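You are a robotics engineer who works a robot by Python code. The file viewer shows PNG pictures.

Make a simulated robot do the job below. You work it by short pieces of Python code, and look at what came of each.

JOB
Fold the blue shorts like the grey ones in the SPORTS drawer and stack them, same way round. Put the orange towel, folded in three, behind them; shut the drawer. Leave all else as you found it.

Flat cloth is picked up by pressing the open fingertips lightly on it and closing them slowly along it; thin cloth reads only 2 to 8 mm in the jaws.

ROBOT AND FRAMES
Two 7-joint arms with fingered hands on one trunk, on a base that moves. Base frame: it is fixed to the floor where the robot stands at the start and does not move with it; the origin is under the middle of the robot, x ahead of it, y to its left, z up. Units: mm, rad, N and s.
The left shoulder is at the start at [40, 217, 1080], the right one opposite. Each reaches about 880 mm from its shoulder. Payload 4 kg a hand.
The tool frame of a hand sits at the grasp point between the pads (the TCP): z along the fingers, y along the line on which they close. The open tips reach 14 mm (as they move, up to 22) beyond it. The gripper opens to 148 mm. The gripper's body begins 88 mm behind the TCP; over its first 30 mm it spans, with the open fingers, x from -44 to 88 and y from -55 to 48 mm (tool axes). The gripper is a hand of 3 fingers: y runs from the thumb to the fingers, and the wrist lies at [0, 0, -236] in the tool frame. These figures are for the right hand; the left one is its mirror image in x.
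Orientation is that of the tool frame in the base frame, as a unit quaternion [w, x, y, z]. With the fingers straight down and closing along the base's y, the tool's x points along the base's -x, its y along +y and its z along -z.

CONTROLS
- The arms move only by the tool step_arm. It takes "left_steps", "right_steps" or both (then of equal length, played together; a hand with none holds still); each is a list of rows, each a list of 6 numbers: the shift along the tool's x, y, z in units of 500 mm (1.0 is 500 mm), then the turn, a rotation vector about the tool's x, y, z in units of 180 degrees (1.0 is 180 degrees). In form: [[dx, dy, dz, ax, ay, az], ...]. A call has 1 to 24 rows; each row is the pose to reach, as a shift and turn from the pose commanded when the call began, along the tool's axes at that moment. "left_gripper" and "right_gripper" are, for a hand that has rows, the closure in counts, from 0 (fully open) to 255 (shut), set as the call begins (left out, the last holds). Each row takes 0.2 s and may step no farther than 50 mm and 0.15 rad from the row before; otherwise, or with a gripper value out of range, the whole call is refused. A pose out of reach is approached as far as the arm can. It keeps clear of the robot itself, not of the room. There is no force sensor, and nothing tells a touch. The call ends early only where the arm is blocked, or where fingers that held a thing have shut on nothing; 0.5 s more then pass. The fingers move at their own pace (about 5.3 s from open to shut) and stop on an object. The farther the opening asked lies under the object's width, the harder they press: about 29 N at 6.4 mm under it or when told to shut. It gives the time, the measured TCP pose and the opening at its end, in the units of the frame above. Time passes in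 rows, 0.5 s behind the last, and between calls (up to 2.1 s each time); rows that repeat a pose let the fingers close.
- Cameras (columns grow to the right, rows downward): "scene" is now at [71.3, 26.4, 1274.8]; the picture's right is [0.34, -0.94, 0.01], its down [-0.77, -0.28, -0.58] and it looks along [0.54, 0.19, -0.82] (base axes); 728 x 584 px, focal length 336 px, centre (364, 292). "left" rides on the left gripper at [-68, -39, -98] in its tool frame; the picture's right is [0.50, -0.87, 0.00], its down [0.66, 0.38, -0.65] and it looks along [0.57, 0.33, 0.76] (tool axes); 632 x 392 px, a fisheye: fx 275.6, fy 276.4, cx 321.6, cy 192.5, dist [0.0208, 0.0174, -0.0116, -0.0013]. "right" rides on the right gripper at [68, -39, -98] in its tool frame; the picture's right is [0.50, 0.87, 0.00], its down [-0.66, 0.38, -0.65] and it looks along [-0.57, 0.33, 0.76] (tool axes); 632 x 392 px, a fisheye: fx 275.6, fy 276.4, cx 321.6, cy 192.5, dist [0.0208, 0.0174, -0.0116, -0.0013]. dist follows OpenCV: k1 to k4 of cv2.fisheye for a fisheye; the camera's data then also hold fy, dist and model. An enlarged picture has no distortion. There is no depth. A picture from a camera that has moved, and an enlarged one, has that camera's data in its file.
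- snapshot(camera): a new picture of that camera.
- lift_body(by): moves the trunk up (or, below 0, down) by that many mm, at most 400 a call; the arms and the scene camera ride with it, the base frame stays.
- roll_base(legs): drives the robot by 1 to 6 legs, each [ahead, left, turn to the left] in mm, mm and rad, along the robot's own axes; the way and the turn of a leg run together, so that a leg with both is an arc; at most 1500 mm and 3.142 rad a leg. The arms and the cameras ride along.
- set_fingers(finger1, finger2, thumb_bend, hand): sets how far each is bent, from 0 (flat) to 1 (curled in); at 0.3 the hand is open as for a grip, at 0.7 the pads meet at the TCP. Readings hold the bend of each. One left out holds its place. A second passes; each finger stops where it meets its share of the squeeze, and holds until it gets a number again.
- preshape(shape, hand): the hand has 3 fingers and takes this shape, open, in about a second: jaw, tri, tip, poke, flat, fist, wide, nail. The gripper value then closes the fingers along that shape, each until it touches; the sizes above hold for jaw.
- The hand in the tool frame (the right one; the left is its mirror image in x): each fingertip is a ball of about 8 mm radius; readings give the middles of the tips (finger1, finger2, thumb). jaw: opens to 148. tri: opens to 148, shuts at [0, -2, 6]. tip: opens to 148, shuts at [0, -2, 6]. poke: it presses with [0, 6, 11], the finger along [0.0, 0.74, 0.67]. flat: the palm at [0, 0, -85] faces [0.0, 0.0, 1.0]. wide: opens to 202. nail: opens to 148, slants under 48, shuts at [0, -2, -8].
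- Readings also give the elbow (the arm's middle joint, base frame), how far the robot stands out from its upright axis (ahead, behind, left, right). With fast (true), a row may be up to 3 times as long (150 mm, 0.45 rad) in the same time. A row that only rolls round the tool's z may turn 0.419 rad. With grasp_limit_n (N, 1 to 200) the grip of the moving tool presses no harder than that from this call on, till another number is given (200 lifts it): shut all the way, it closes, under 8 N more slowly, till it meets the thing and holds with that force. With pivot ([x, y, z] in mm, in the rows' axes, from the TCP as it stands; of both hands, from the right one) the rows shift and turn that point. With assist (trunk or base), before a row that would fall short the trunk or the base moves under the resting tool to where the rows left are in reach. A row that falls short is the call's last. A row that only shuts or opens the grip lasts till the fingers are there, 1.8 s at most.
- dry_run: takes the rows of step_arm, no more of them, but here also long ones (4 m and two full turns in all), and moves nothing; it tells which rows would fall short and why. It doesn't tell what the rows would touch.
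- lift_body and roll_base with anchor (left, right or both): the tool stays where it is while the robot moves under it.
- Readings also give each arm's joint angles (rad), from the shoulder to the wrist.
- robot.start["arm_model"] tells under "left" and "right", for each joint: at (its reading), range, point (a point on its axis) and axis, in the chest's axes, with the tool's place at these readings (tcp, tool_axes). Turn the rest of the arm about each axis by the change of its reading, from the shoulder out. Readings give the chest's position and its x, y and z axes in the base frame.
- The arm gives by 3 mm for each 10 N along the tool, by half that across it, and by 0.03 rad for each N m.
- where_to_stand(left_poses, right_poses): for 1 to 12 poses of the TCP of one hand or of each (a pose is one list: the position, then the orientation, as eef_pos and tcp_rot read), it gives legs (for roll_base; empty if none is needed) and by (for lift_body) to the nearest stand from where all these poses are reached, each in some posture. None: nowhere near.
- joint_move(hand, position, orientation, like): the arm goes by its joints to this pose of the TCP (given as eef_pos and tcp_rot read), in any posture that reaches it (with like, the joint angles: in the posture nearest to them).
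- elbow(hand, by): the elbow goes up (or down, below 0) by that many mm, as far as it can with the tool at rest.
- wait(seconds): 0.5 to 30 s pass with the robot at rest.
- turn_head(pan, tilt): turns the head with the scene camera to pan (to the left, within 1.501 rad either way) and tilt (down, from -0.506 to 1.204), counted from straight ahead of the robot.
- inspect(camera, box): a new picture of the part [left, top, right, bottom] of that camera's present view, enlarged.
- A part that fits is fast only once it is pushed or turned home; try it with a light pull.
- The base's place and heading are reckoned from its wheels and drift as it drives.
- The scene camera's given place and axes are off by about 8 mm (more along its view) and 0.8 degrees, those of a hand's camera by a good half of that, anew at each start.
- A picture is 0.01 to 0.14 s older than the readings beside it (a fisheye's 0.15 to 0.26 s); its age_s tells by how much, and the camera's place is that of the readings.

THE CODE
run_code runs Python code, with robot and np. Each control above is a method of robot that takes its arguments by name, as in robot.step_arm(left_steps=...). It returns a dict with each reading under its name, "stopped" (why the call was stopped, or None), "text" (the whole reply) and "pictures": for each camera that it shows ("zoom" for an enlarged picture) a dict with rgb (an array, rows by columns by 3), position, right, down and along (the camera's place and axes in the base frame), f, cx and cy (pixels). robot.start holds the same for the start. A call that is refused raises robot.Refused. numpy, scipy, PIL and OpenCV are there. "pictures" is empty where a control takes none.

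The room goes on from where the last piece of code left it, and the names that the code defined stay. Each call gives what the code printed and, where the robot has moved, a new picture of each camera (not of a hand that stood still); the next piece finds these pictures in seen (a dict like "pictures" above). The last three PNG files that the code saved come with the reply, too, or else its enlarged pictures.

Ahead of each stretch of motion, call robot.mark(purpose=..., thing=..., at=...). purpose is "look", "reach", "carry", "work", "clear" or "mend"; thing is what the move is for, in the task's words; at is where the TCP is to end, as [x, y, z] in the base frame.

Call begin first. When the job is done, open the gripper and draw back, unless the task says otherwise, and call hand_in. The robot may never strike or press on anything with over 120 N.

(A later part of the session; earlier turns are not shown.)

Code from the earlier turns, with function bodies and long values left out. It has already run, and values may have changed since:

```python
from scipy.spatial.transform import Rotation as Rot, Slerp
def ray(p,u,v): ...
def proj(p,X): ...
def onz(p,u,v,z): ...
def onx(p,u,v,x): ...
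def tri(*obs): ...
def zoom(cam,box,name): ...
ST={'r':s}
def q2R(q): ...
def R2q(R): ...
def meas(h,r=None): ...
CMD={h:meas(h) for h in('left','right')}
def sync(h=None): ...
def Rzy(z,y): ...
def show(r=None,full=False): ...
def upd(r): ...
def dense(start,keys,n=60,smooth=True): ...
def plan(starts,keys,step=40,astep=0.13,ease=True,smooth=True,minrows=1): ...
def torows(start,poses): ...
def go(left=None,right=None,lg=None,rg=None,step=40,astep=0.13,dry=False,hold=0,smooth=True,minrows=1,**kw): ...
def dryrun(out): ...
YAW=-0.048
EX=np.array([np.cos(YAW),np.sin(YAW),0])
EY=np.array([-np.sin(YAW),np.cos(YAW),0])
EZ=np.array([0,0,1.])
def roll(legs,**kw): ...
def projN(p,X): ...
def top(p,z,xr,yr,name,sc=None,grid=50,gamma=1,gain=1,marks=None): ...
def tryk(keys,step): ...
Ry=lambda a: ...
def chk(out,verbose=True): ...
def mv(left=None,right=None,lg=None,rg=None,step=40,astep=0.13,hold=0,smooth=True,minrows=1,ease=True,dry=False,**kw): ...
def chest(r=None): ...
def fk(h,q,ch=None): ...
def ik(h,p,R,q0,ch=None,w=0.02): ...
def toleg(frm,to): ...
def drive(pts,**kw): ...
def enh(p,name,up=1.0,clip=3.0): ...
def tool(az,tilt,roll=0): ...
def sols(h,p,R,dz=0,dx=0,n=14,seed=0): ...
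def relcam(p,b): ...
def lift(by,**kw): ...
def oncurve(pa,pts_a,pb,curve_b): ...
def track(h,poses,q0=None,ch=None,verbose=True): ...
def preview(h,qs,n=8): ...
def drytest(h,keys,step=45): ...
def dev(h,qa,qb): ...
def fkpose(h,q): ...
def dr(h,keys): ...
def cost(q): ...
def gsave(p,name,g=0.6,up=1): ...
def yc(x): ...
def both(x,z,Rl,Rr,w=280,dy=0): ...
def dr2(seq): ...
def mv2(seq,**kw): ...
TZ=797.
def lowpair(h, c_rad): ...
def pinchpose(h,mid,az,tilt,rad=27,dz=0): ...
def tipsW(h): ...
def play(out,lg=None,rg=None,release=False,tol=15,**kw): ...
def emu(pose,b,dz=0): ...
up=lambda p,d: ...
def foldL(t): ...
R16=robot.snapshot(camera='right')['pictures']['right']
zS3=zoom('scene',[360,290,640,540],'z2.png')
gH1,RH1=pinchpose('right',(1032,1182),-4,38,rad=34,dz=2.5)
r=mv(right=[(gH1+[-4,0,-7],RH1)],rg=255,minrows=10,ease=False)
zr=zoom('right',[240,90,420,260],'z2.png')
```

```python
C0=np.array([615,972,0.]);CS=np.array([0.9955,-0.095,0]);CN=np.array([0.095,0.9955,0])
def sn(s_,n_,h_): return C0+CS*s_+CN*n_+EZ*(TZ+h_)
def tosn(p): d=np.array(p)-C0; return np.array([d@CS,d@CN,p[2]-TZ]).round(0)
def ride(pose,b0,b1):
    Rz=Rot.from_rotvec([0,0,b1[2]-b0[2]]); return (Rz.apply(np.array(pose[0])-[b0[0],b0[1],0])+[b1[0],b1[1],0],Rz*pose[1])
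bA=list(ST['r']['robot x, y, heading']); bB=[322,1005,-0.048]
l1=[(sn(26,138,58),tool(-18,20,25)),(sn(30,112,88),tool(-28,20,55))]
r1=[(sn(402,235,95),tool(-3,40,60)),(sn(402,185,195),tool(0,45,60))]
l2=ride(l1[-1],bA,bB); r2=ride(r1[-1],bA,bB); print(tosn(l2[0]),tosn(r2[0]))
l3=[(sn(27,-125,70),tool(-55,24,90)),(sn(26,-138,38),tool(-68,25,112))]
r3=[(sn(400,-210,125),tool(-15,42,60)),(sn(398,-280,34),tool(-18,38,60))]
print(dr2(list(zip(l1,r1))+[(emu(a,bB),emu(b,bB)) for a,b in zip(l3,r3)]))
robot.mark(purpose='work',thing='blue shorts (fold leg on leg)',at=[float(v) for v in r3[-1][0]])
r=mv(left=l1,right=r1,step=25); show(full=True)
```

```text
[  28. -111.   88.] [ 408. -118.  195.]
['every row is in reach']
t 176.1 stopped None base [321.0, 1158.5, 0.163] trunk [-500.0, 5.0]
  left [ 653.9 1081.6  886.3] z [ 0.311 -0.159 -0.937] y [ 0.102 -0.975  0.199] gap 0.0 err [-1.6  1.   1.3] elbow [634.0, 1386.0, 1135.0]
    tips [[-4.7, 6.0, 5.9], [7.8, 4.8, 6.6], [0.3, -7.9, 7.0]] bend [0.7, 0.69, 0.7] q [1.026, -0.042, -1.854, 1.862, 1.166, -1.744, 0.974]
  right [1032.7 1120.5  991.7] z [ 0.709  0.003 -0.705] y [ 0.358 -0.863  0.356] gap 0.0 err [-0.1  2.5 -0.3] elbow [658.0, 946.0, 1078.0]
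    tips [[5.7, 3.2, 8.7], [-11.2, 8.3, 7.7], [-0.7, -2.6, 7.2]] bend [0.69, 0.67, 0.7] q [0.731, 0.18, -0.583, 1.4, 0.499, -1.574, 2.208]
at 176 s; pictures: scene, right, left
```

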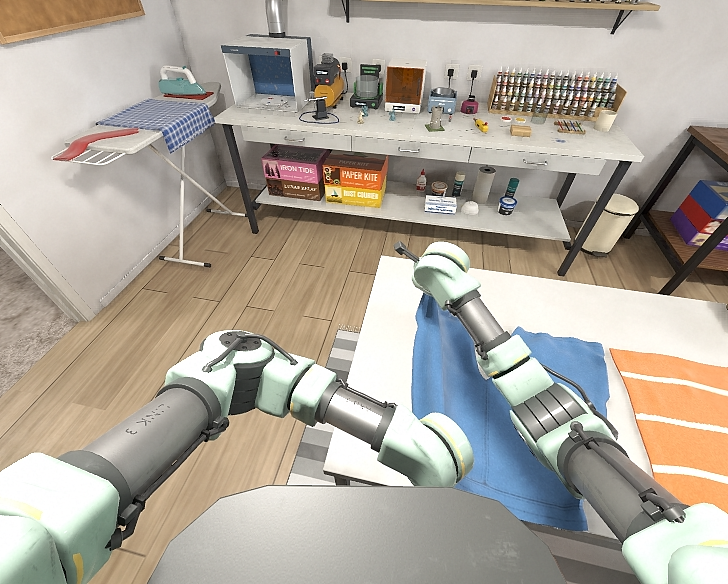

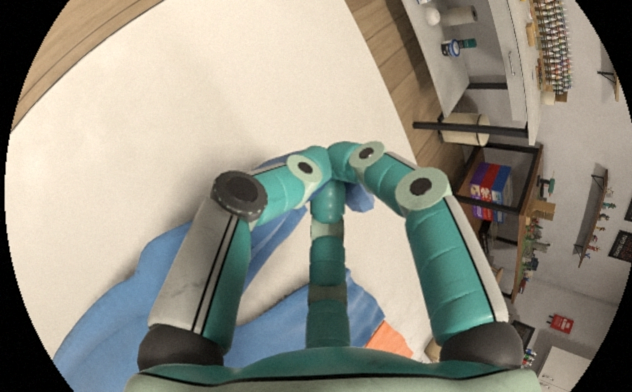

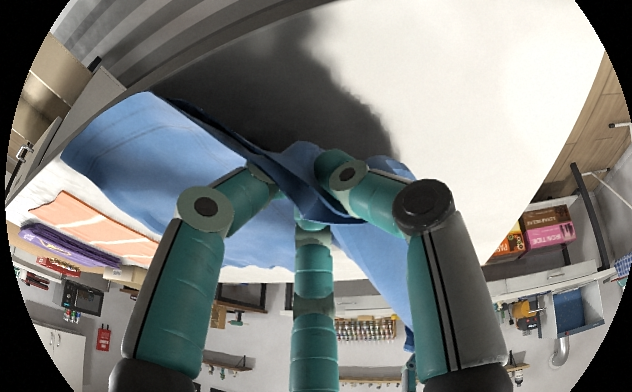

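```python
r=drive([bB]); print(r['stopped']); sync(); show(full=True)
print(tosn(CMD['left'][0]),tosn(CMD['right'][0]))
zS3=zoom('scene',[230,230,560,500],'z2.png')
```

```text
[[  -7.838 -153.589   -0.211]]
None
t 178.2 stopped None base [322.1, 1007.9, -0.049] trunk [-501.0, 4.0]
  left [632.2 858.  885.4] z [ 0.27  -0.217 -0.938] y [-0.1   -0.975  0.196] gap 0.0 err [0. 0. 0.] elbow [674.0, 1167.0, 1134.0]
    tips [[-4.7, 6.0, 5.9], [7.8, 4.8, 6.6], [0.3, -7.9, 7.0]] bend [0.7, 0.69, 0.7] q [1.025, -0.033, -1.861, 1.888, 1.157, -1.758, 0.997]
  right [1011.9  817.7  989.7] z [ 0.693 -0.143 -0.707] y [ 0.171 -0.92   0.353] gap 0.0 err [0. 0. 0.] elbow [606.0, 731.0, 1076.0]
    tips [[7.1, 4.4, 7.1], [-9.9, 7.9, 7.8], [-0.7, -2.6, 7.2]] bend [0.7, 0.67, 0.7] q [0.724, 0.173, -0.585, 1.422, 0.492, -1.597, 2.22]
[  28. -112.   88.] [ 410. -116.  193.]
at 178 s; pictures: scene, right, left, z2.png
```

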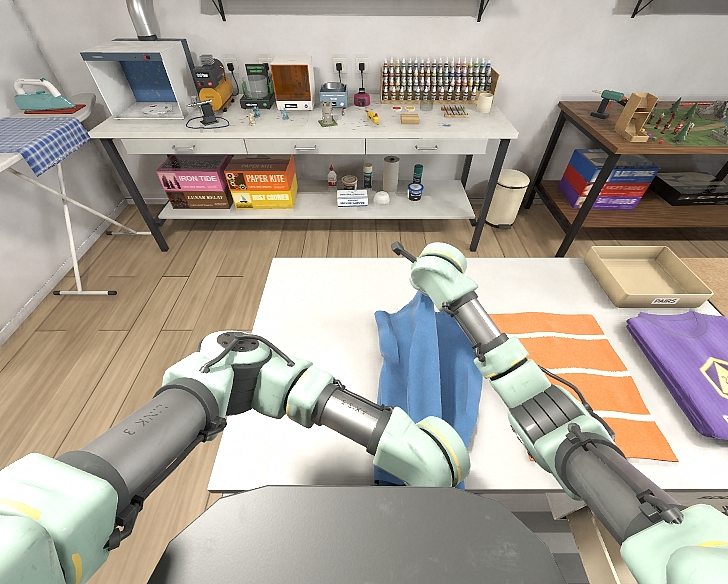

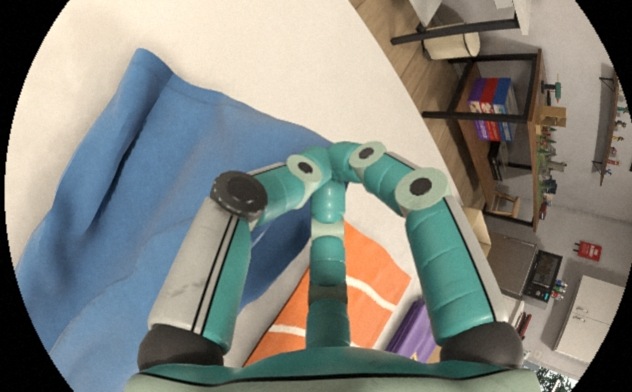

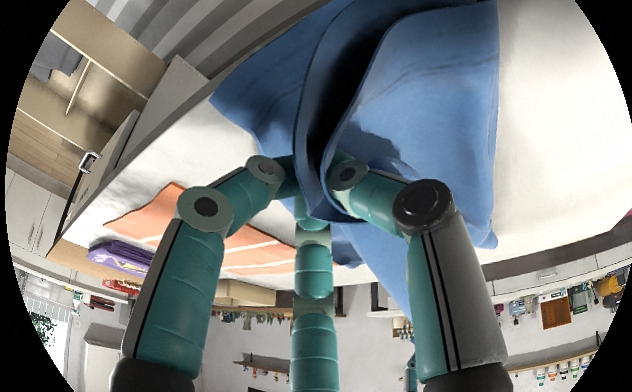

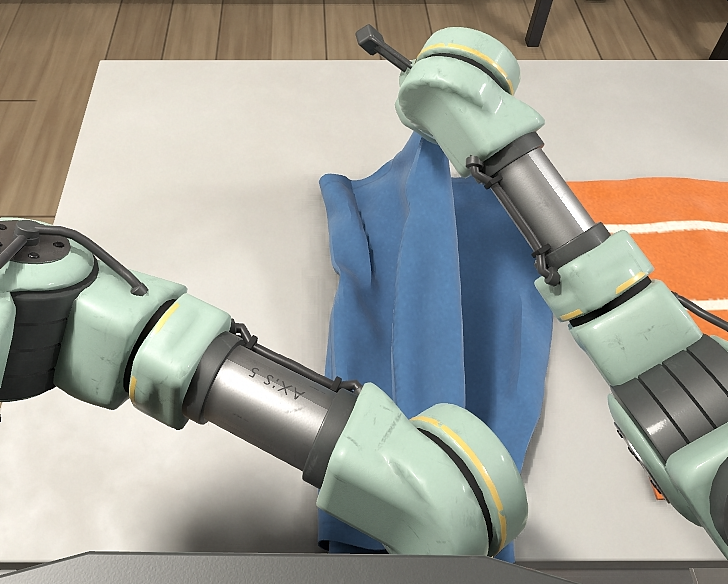

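```python
L17=seen['left'];R17=seen['right'];P17=seen['scene']
top(zS3,805,(580,1160),(600,1260),'z1.png')
print('W2',onz(L17,210,98,803),'towel FL',onz(R17,345,220,801))
zl=zoom('left',[190,0,510,280],'z2.png'); gsave(zl,'z2.png',0.8,1.4)
```

```text
W2 [601.759 780.318 803.   ] towel FL [1043.748  599.526  801.   ]
at 178 s; pictures: z1.png, z2.png
```

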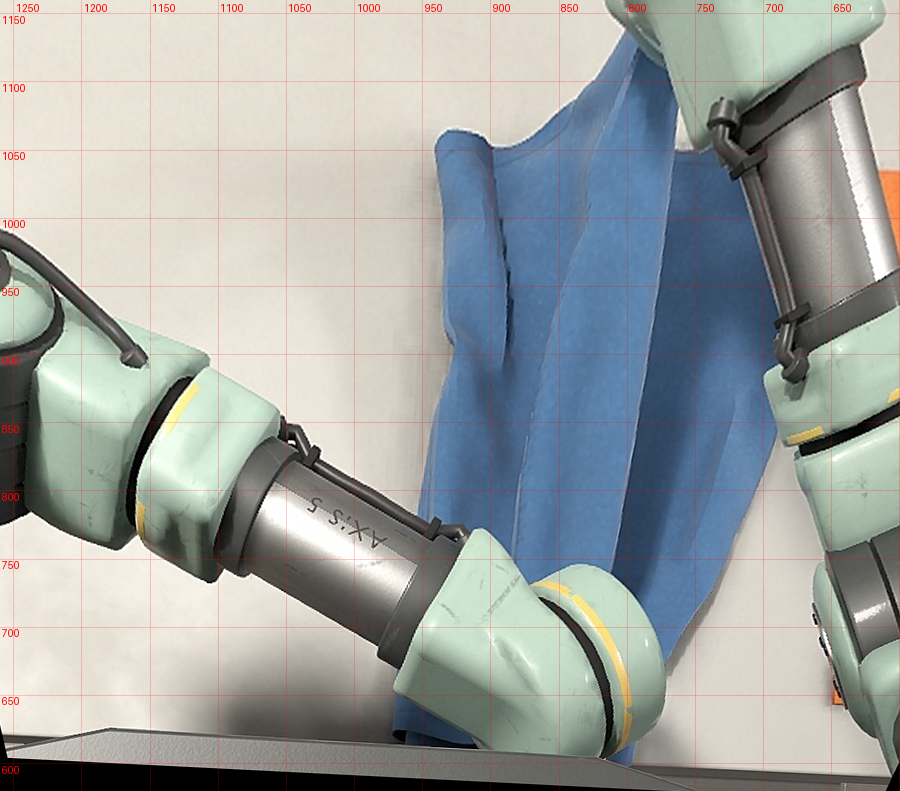

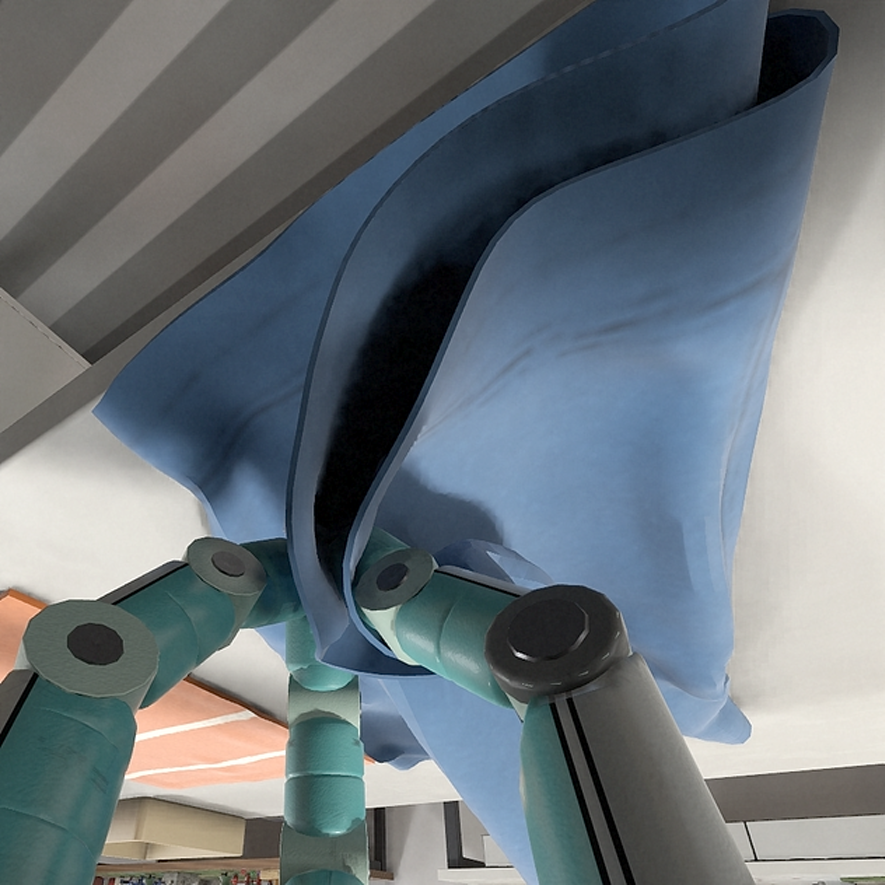

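```python
l3=[(sn(27,-126,68),tool(-55,24,90)),(sn(26,-139,40),tool(-68,25,112))]
r3=[(sn(404,-215,130),tool(-15,42,60)),(sn(401,-288,36),tool(-18,38,60))]
robot.mark(purpose='work',thing='blue shorts (fold leg on leg)',at=[float(v) for v in r3[-1][0]])
r=mv(left=l3,right=r3,step=25); show(full=True)
zS3=zoom('scene',[300,260,560,500],'z2.png'); top(zS3,808,(580,1160),(560,1060),'z1.png')
```

```text
t 182.6 stopped None base [322.2, 1008.2, -0.049] trunk [-501.0, 4.0]
  left [626.5 834.7 837.9] z [ 0.157 -0.393 -0.906] y [-0.987 -0.03  -0.158] gap 0.0 err [-1.2  3.5  0.9] elbow [695.0, 1149.0, 1179.0]
    tips [[-4.4, 6.2, 5.8], [8.3, 5.2, 7.5], [0.3, -7.9, 7.0]] bend [0.7, 0.69, 0.7] q [1.185, -0.091, -2.18, 1.758, 0.876, -1.077, -0.478]
  right [984.6 649.3 834.9] z [ 0.585 -0.191 -0.788] y [ 0.107 -0.945  0.309] gap 0.0 err [-2.2  2.1  1.9] elbow [570.0, 659.0, 1069.0]
    tips [[7.1, 4.4, 7.1], [-9.9, 7.9, 7.8], [-0.7, -2.6, 7.2]] bend [0.7, 0.67, 0.7] q [0.641, 0.379, -0.578, 1.025, 0.508, -1.066, 1.998]
at 183 s; pictures: scene, right, left, z2.png, z1.png
```

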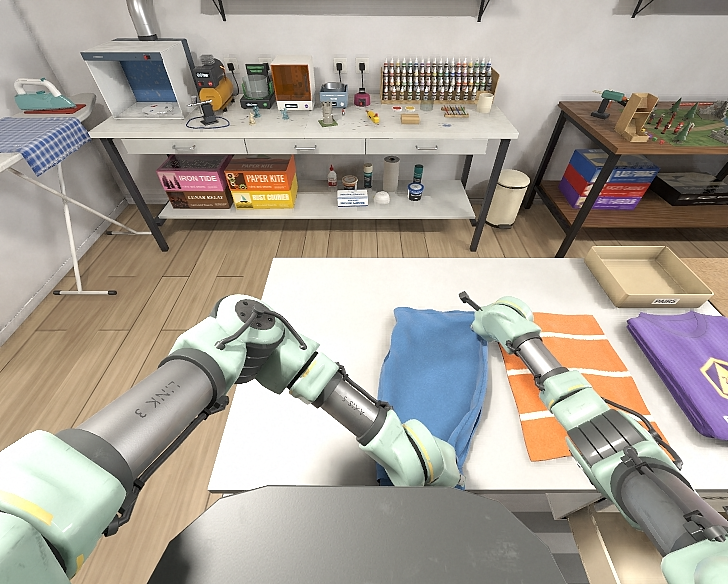

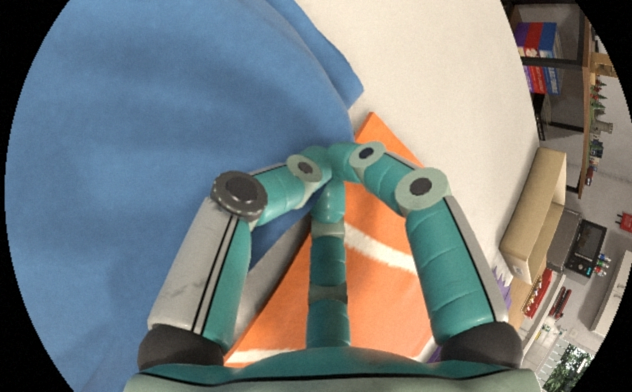

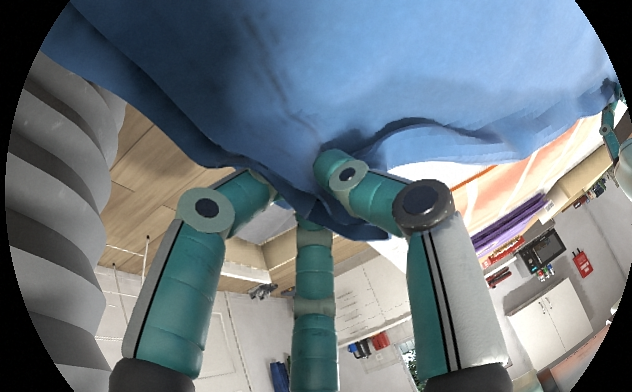

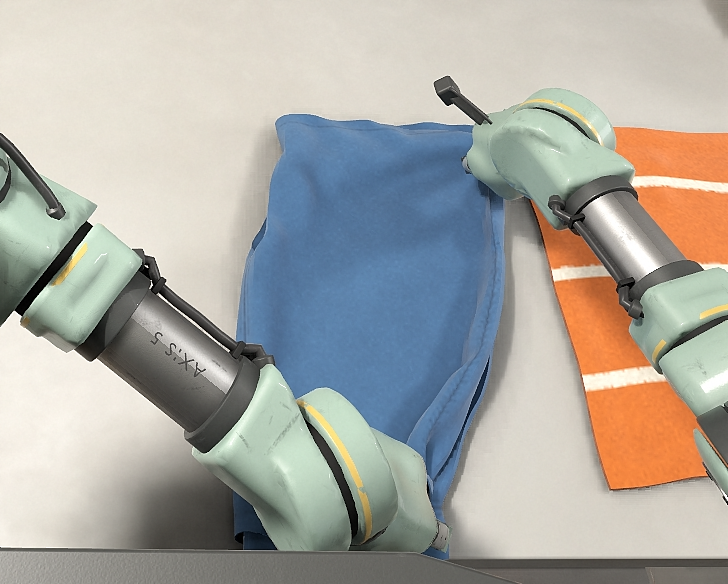

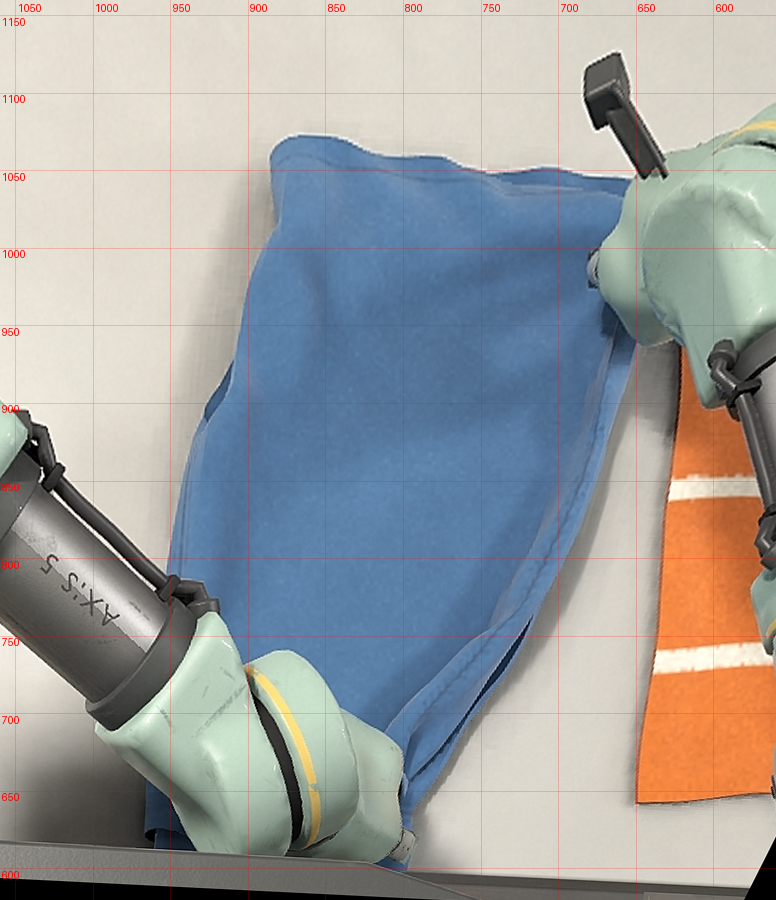

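```python
pl,Rl=CMD['left'];pr,Rr=CMD['right']
robot.mark(purpose='work',thing='blue shorts (fold leg on leg)',at=[float(v) for v in pr+[10,-2,-4]])
r=mv(left=[(pl+[-3,-2,-5],Rl)],right=[(pr+[10,-2,-4],Rr)],step=8)
robot.mark(purpose='clear',thing='blue shorts',at=[880,690,940])
r=mv(left=[CMD['left']],right=[CMD['right']],lg=178,rg=185,release=True)
pl,Rl=CMD['left'];pr,Rr=CMD['right']
kl=[(pl+[-6,-4,40],Rl),(np.array([640,900,935.]),tool(-50,25,80)),(np.array([680,1080,960.]),tool(-30,28,20))]
kr=[(pr+[-8,0,40],Rr),(np.array([900,670,925.]),tool(0,35,40)),(np.array([740,740,960.]),tool(20,30,0))]
r=mv(left=kl,right=kr,step=[18,40,45],release=True); show(full=True)
zS3=zoom('scene',[320,270,540,500],'z2.png'); top(zS3,808,(560,1120),(580,1040),'z1.png')
```

```text
t 189.9 stopped None base [322.2, 1008.2, -0.049] trunk [-501.0, 4.0]
  left [ 678.5 1084.2  961.3] z [ 0.404 -0.237 -0.883] y [ 0.547 -0.712  0.441] gap 45.6 err [-1.5  4.2  1.3] elbow [642.0, 1414.0, 1176.0]
    tips [[-25.8, 15.2, 5.7], [25.8, 15.2, 5.9], [0.7, -30.1, 6.6]] bend [0.58, 0.58, 0.58] q [1.052, 0.67, -1.745, 2.477, 1.014, -1.801, 1.583]
  right [737.5 742.9 962.1] z [ 0.474  0.171 -0.864] y [0.812 0.295 0.503] gap 42.1 err [-2.5  2.9  2.1] elbow [446.0, 487.0, 1148.0]
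    tips [[25.0, 14.3, 6.3], [-24.6, 13.5, 5.3], [-0.2, -27.6, 6.6]] bend [0.59, 0.59, 0.59] q [0.449, 1.011, -0.829, 2.281, 1.108, -1.489, 1.096]
at 190 s; pictures: scene, right, left, z2.png, z1.png
```

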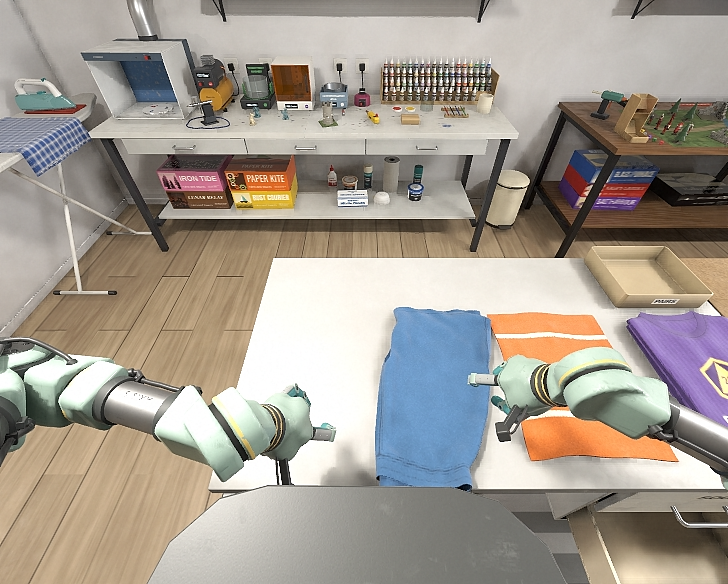

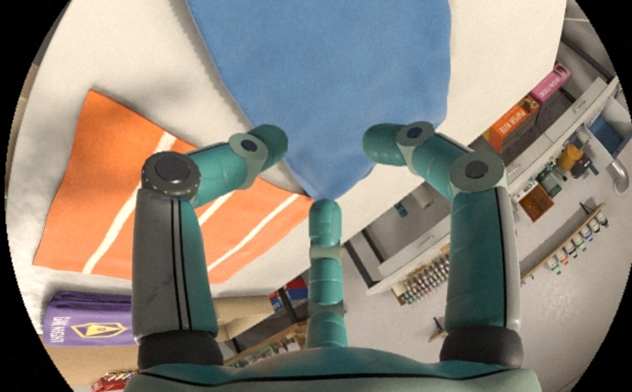

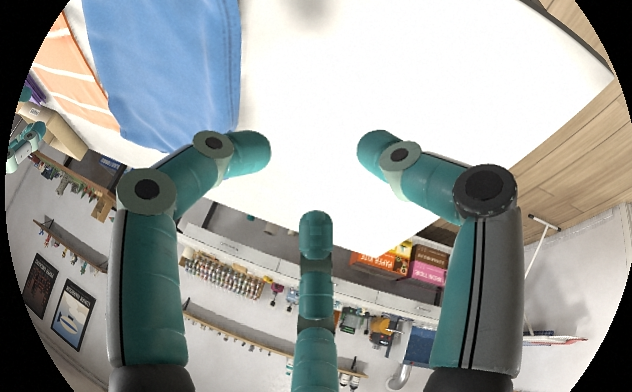

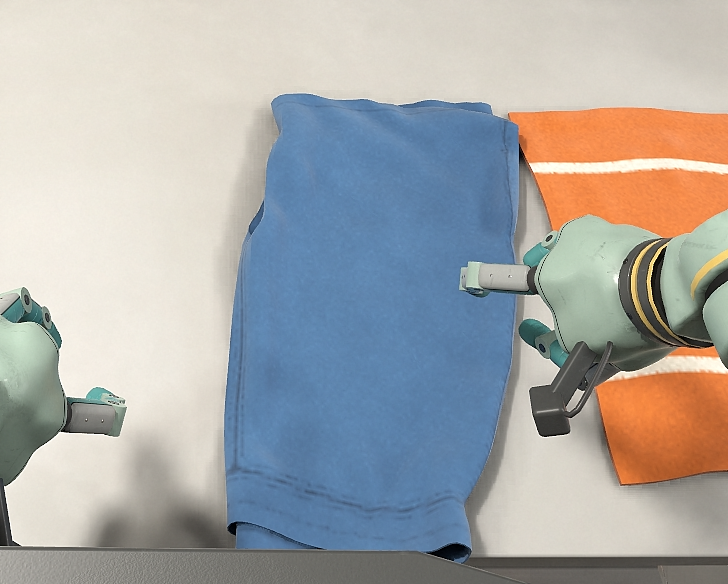

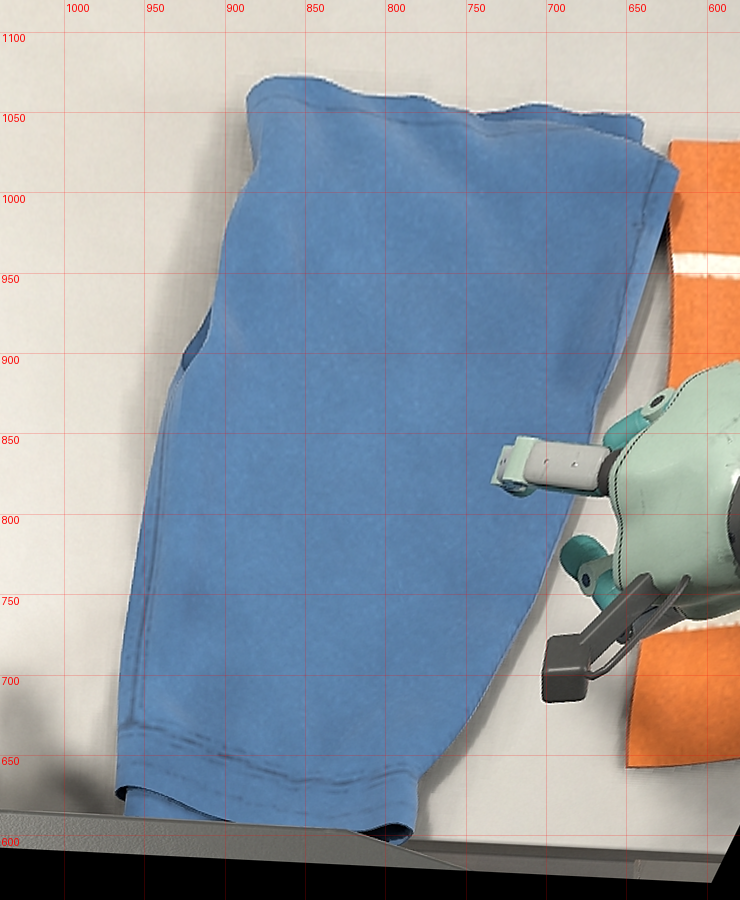

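```python
robot.mark(purpose='reach',thing='blue shorts (waistband)',at=[600,820,810])
r=drive([[205,895,YAW]]); print(r['stopped']); sync(); show(full=True)
P18=robot.snapshot(camera='scene')['pictures']['scene']
zS4=zoom('scene',[290,360,430,460],'z2.png'); gsave(zS4,'z2.png',0.8,1.4); top(zS4,803,(550,750),(740,1020),'z1.png',grid=20)
```

```text
[[-111.574 -118.749    0.001]]
None
t 191.9 stopped None base [207.8, 895.3, -0.048] trunk [-502.0, 4.0]
  left [559.4 968.7 962.8] z [ 0.412 -0.238 -0.879] y [ 0.542 -0.711  0.447] gap 45.6 err [0. 0. 0.] elbow [529.0, 1301.0, 1182.0]
    tips [[-25.8, 15.2, 5.7], [25.8, 15.2, 5.9], [0.7, -30.1, 6.6]] bend [0.58, 0.58, 0.58] q [1.073, 0.675, -1.726, 2.412, 1.028, -1.716, 1.508]
  right [618.  628.2 963.3] z [ 0.472  0.171 -0.865] y [0.814 0.293 0.502] gap 42.1 err [0. 0. 0.] elbow [343.0, 381.0, 1144.0]
    tips [[25.0, 14.3, 6.3], [-24.6, 13.5, 5.3], [-0.2, -27.6, 6.6]] bend [0.59, 0.59, 0.59] q [0.496, 0.976, -0.838, 2.206, 1.161, -1.496, 1.052]
at 192 s; pictures: scene, right, left, z2.png, z1.png
```

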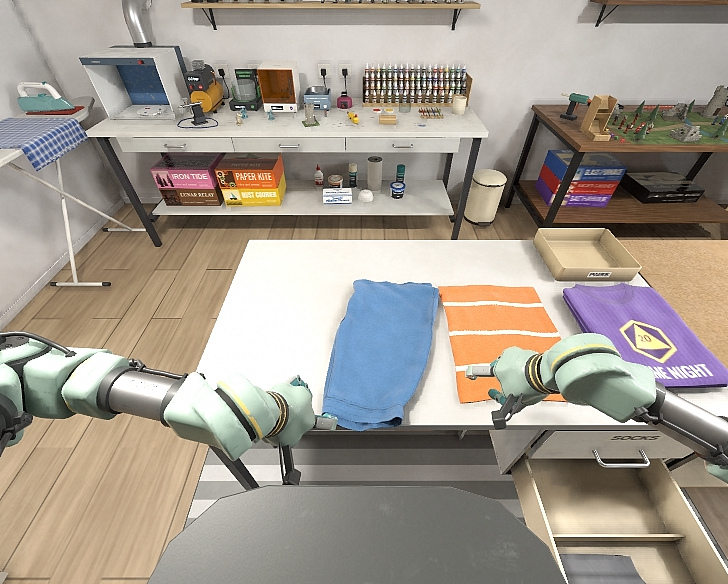

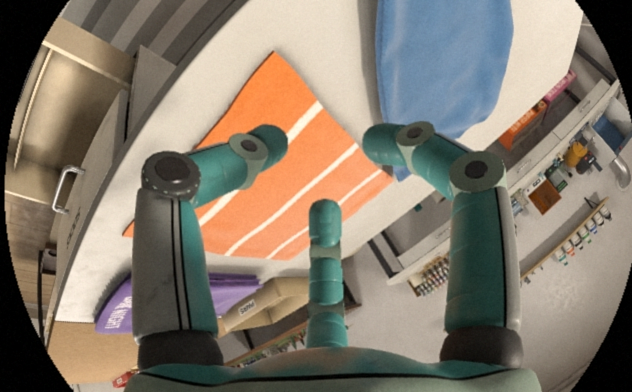

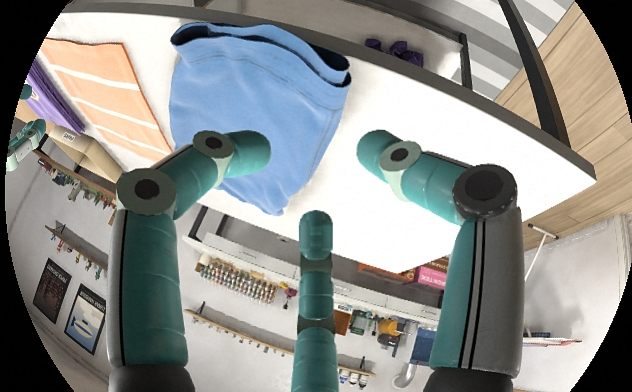

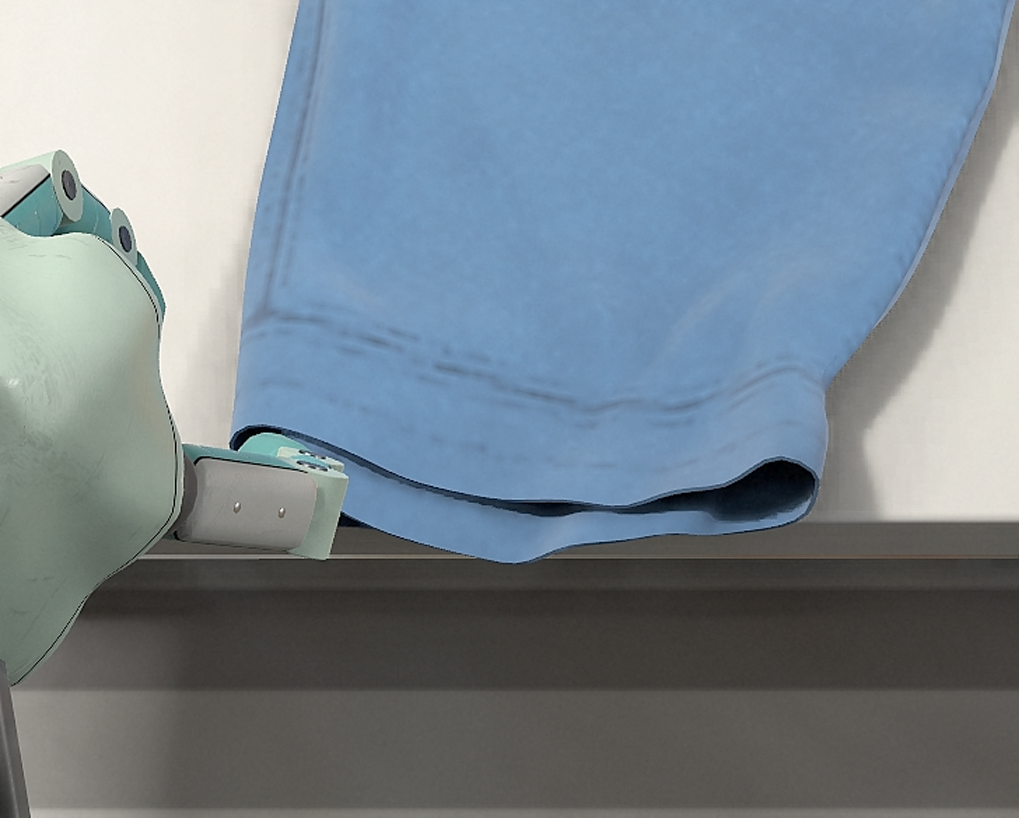

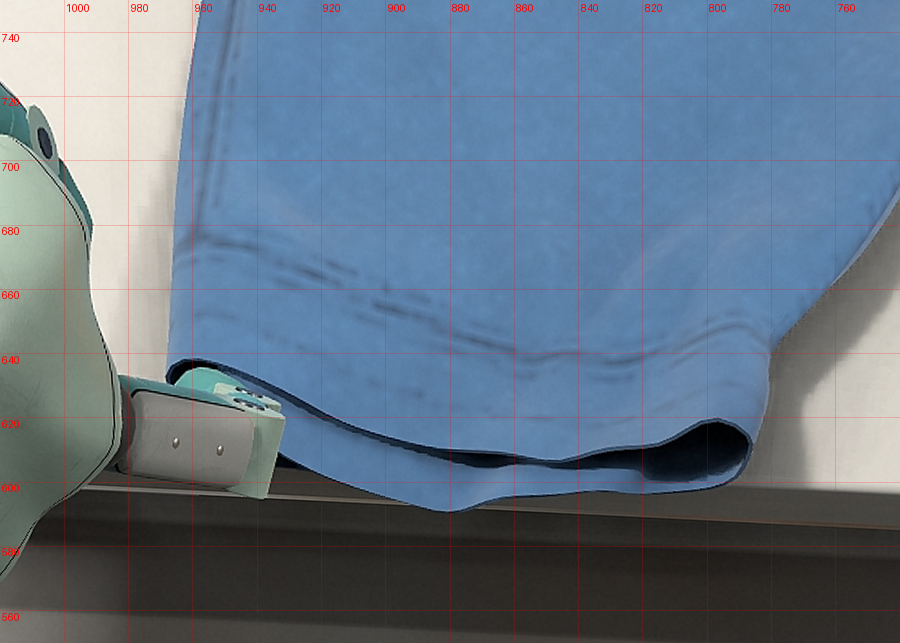

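```python
L18=robot.snapshot(camera='left')['pictures']['left']
zl=zoom('left',[150,0,380,130],'z1.png'); gsave(zl,'z1.png',0.6,1.8)
top(L18,803,(550,750),(740,1020),'z2.png',grid=20,gamma=0.7)
```

```text
at 192 s; pictures: z1.png, z2.png
```

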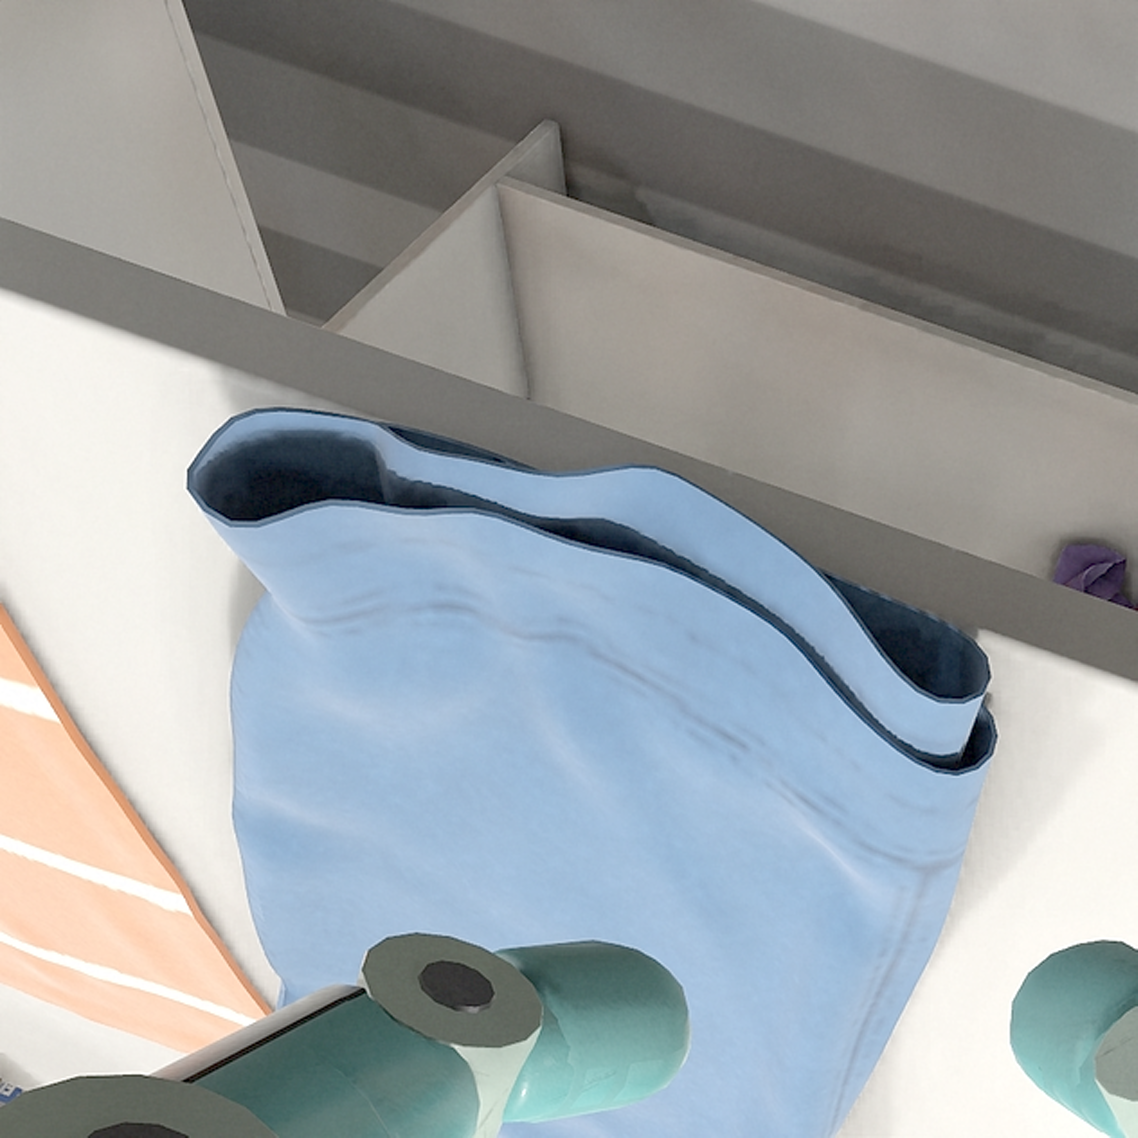

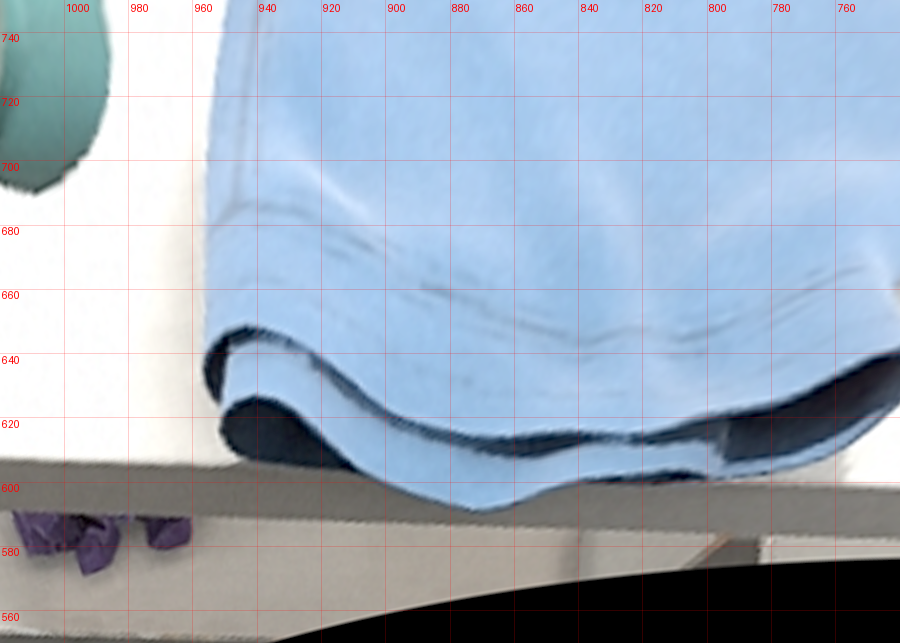

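```python
def RB(h,th,psi):
    th,psi=np.radians(th),np.radians(psi); sg=1 if h=='right' else -1
    return Rzy(np.cos(psi)*(np.sin(th)*EX-np.cos(th)*EZ)+sg*np.sin(psi)*EY,np.cos(th)*EX+np.sin(th)*EZ)
def edge(y): return 600+0.048*(y-800)
def tp(d,y,z):  # d mm in from the table edge, at y on the edge
    return np.array([edge(y),y,z])+EX*d
def thumbat(h,p,R): return (np.array(p)-R.apply(ST['r'][h+'_fingertips'][2]),R)
YL,YR=933,818
RLp,RRp=RB('left',42,28),RB('right',42,28)
def pd(d,z): return thumbat('left',tp(d,YL,z),RLp),thumbat('right',tp(d,YR,z),RRp)
def eg(d,z,th=65,psi=38,yl=YL,yr=YR): return (tp(d,yl,z),RB('left',th,psi)),(tp(d,yr,z),RB('right',th,psi))
print(dr2([pd(68,860),pd(68,810),pd(16,810),pd(10,850),eg(-75,850,55,34),eg(-70,815),eg(-14,812),eg(-20,950,55,35),eg(-60,1080,45,35),eg(100,1020,25,30),eg(240,850,10,28)]))
print(dr2([pd(68,860),pd(68,810),pd(16,810)]))
```

```text
["left hand would fall short: row 6, 7, 9, 10 (row 6: the arm would meet the robot's body; short by 25.0 mm and 0.14 rad; another posture of the arm reaches the last pose; ", "right hand would fall short: row 6, 7, 9, 10 (row 6: the arm would meet the robot's body; short by 33.0 mm and 0.175 rad; another posture of the arm reaches the last pose"]
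['every row is in reach']
at 192 s; pictures: scene
```

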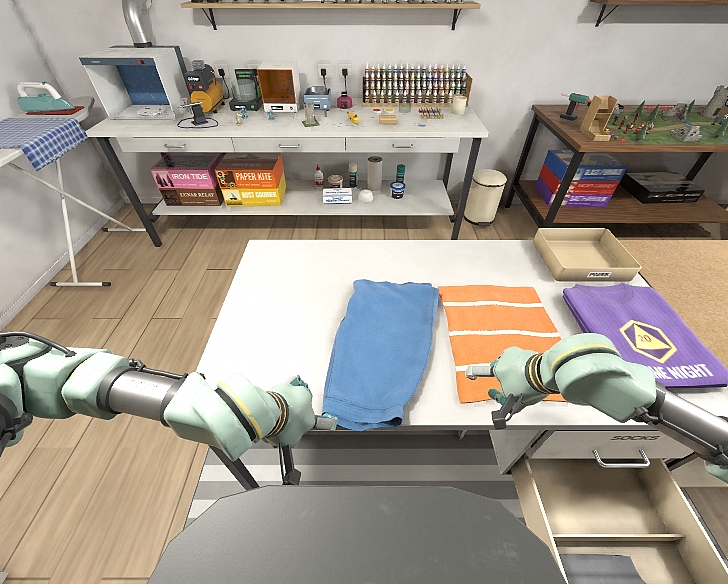

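```python
def emu2(seq,b,dz=0): return [(emu(a,b,dz),emu(c,b,dz)) for a,c in seq]
for bx in (120,90):
    b=[bx,895,YAW]
    print(bx,dr2(emu2([pd(68,860),pd(68,810),pd(16,810),pd(10,850),eg(-75,850,55,34),eg(-70,815),eg(-14,812),eg(-20,950,55,35),eg(-60,1080,55,35),eg(60,1050,40,32)],b)))
b=[240,895,YAW]
print(dr2(emu2([eg(150,1000,35,30),eg(240,850,12,30)],b)))
```

```text
120 ['every row is in reach']
90 ['every row is in reach']
['every row is in reach']
at 192 s; pictures: scene
```

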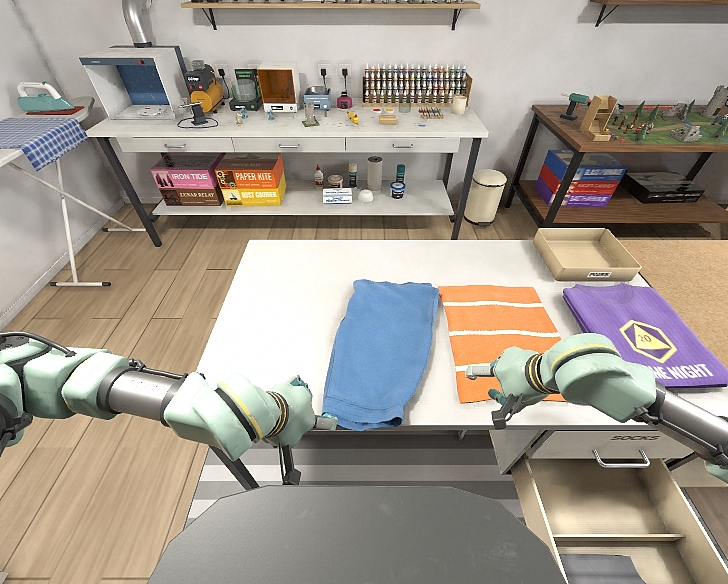

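```python
robot.mark(purpose='reach',thing='blue shorts (waistband)',at=[float(v) for v in pd(68,810)[1][0]])
r=mv2([pd(66,875),pd(68,811)],step=[40,18]); show(); print(tipsW('left'),tipsW('right'))
```

```text
t 195.7 stopped None base [207.9, 895.5, -0.048] trunk [-502.0, 4.0]
  left [695.  932.3 835.4] z [ 0.566 -0.499 -0.656] y [ 0.744 -0.033  0.668] gap 44.1 err [ 2.3  1.  -0.3] elbow [464.0, 1281.0, 1085.0]
  right [687.4 812.7 834.1] z [ 0.612  0.439 -0.658] y [ 0.743 -0.034  0.668] gap 40.4 err [2.2 1.7 0.2] elbow [355.0, 525.0, 1021.0]
[[700.374 906.605 850.893]
 [718.805 951.193 832.596]
 [675.579 930.758 812.024]] [[695.117 837.421 848.189]
 [707.336 792.477 831.086]
 [670.805 817.169 811.629]]
at 196 s; pictures: scene, right, left
```

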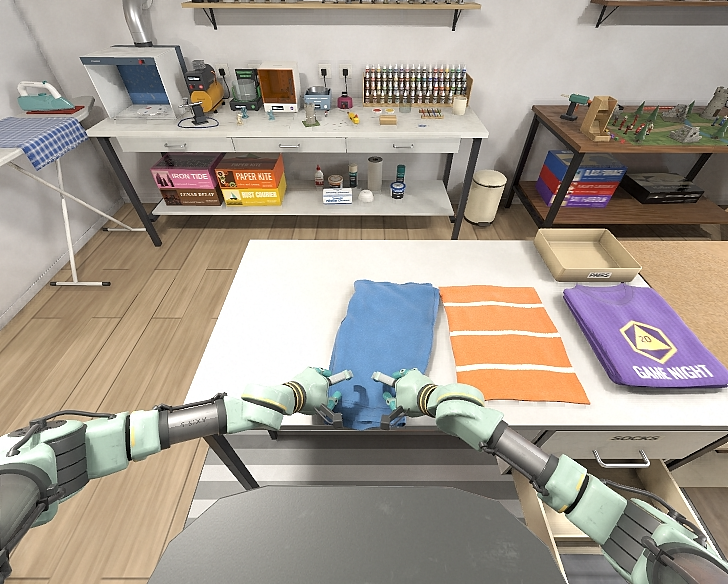

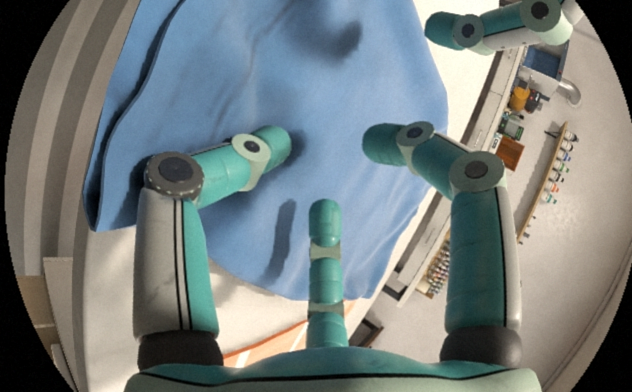

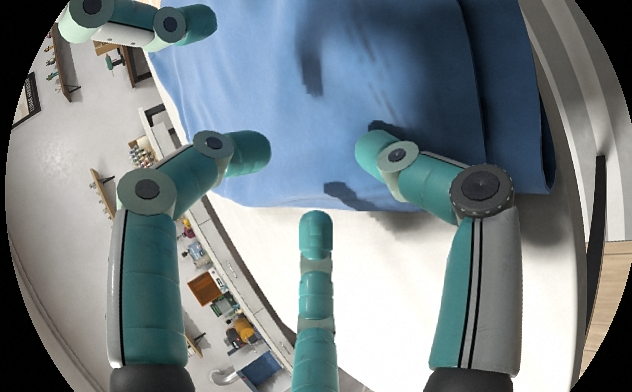

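```python
pl,Rl=CMD['left'];pr,Rr=CMD['right']
seq=[((pl+[0,0,-3.5]-EX*3,Rl),(pr+[0,0,-3.5]-EX*3,Rr)),((pl+[0,0,-3.5]-EX*56,Rl),(pr+[0,0,-3.5]-EX*56,Rr))]
robot.mark(purpose='work',thing='blue shorts (slide waistband over the edge)',at=[float(v) for v in seq[-1][1][0]])
r=mv2(seq,step=[3,11],smooth=False,ease=False); show(); print(tipsW('left'),tipsW('right'))
zS4=zoom('scene',[290,265,470,470],'z2.png'); top(zS4,808,(520,1100),(580,1040),'z1.png')
```

```text
t 197.9 stopped None base [207.9, 895.5, -0.048] trunk [-502.0, 4.0]
  left [641.5 933.6 834.8] z [ 0.568 -0.501 -0.652] y [ 0.742 -0.031  0.67 ] gap 44.2 err [ 4.8 -0.4  2.6] elbow [427.0, 1296.0, 1069.0]
  right [634.  815.3 833.4] z [ 0.616  0.441 -0.653] y [ 0.739 -0.037  0.672] gap 40.8 err [4.8 1.6 3. ] elbow [308.0, 518.0, 1010.0]
[[646.809 907.956 850.401]
 [665.326 952.469 832.006]
 [622.153 931.987 811.367]] [[641.633 839.971 847.622]
 [653.953 795.087 830.433]
 [617.539 819.849 810.847]]
at 198 s; pictures: scene, right, left, z2.png, z1.png
```

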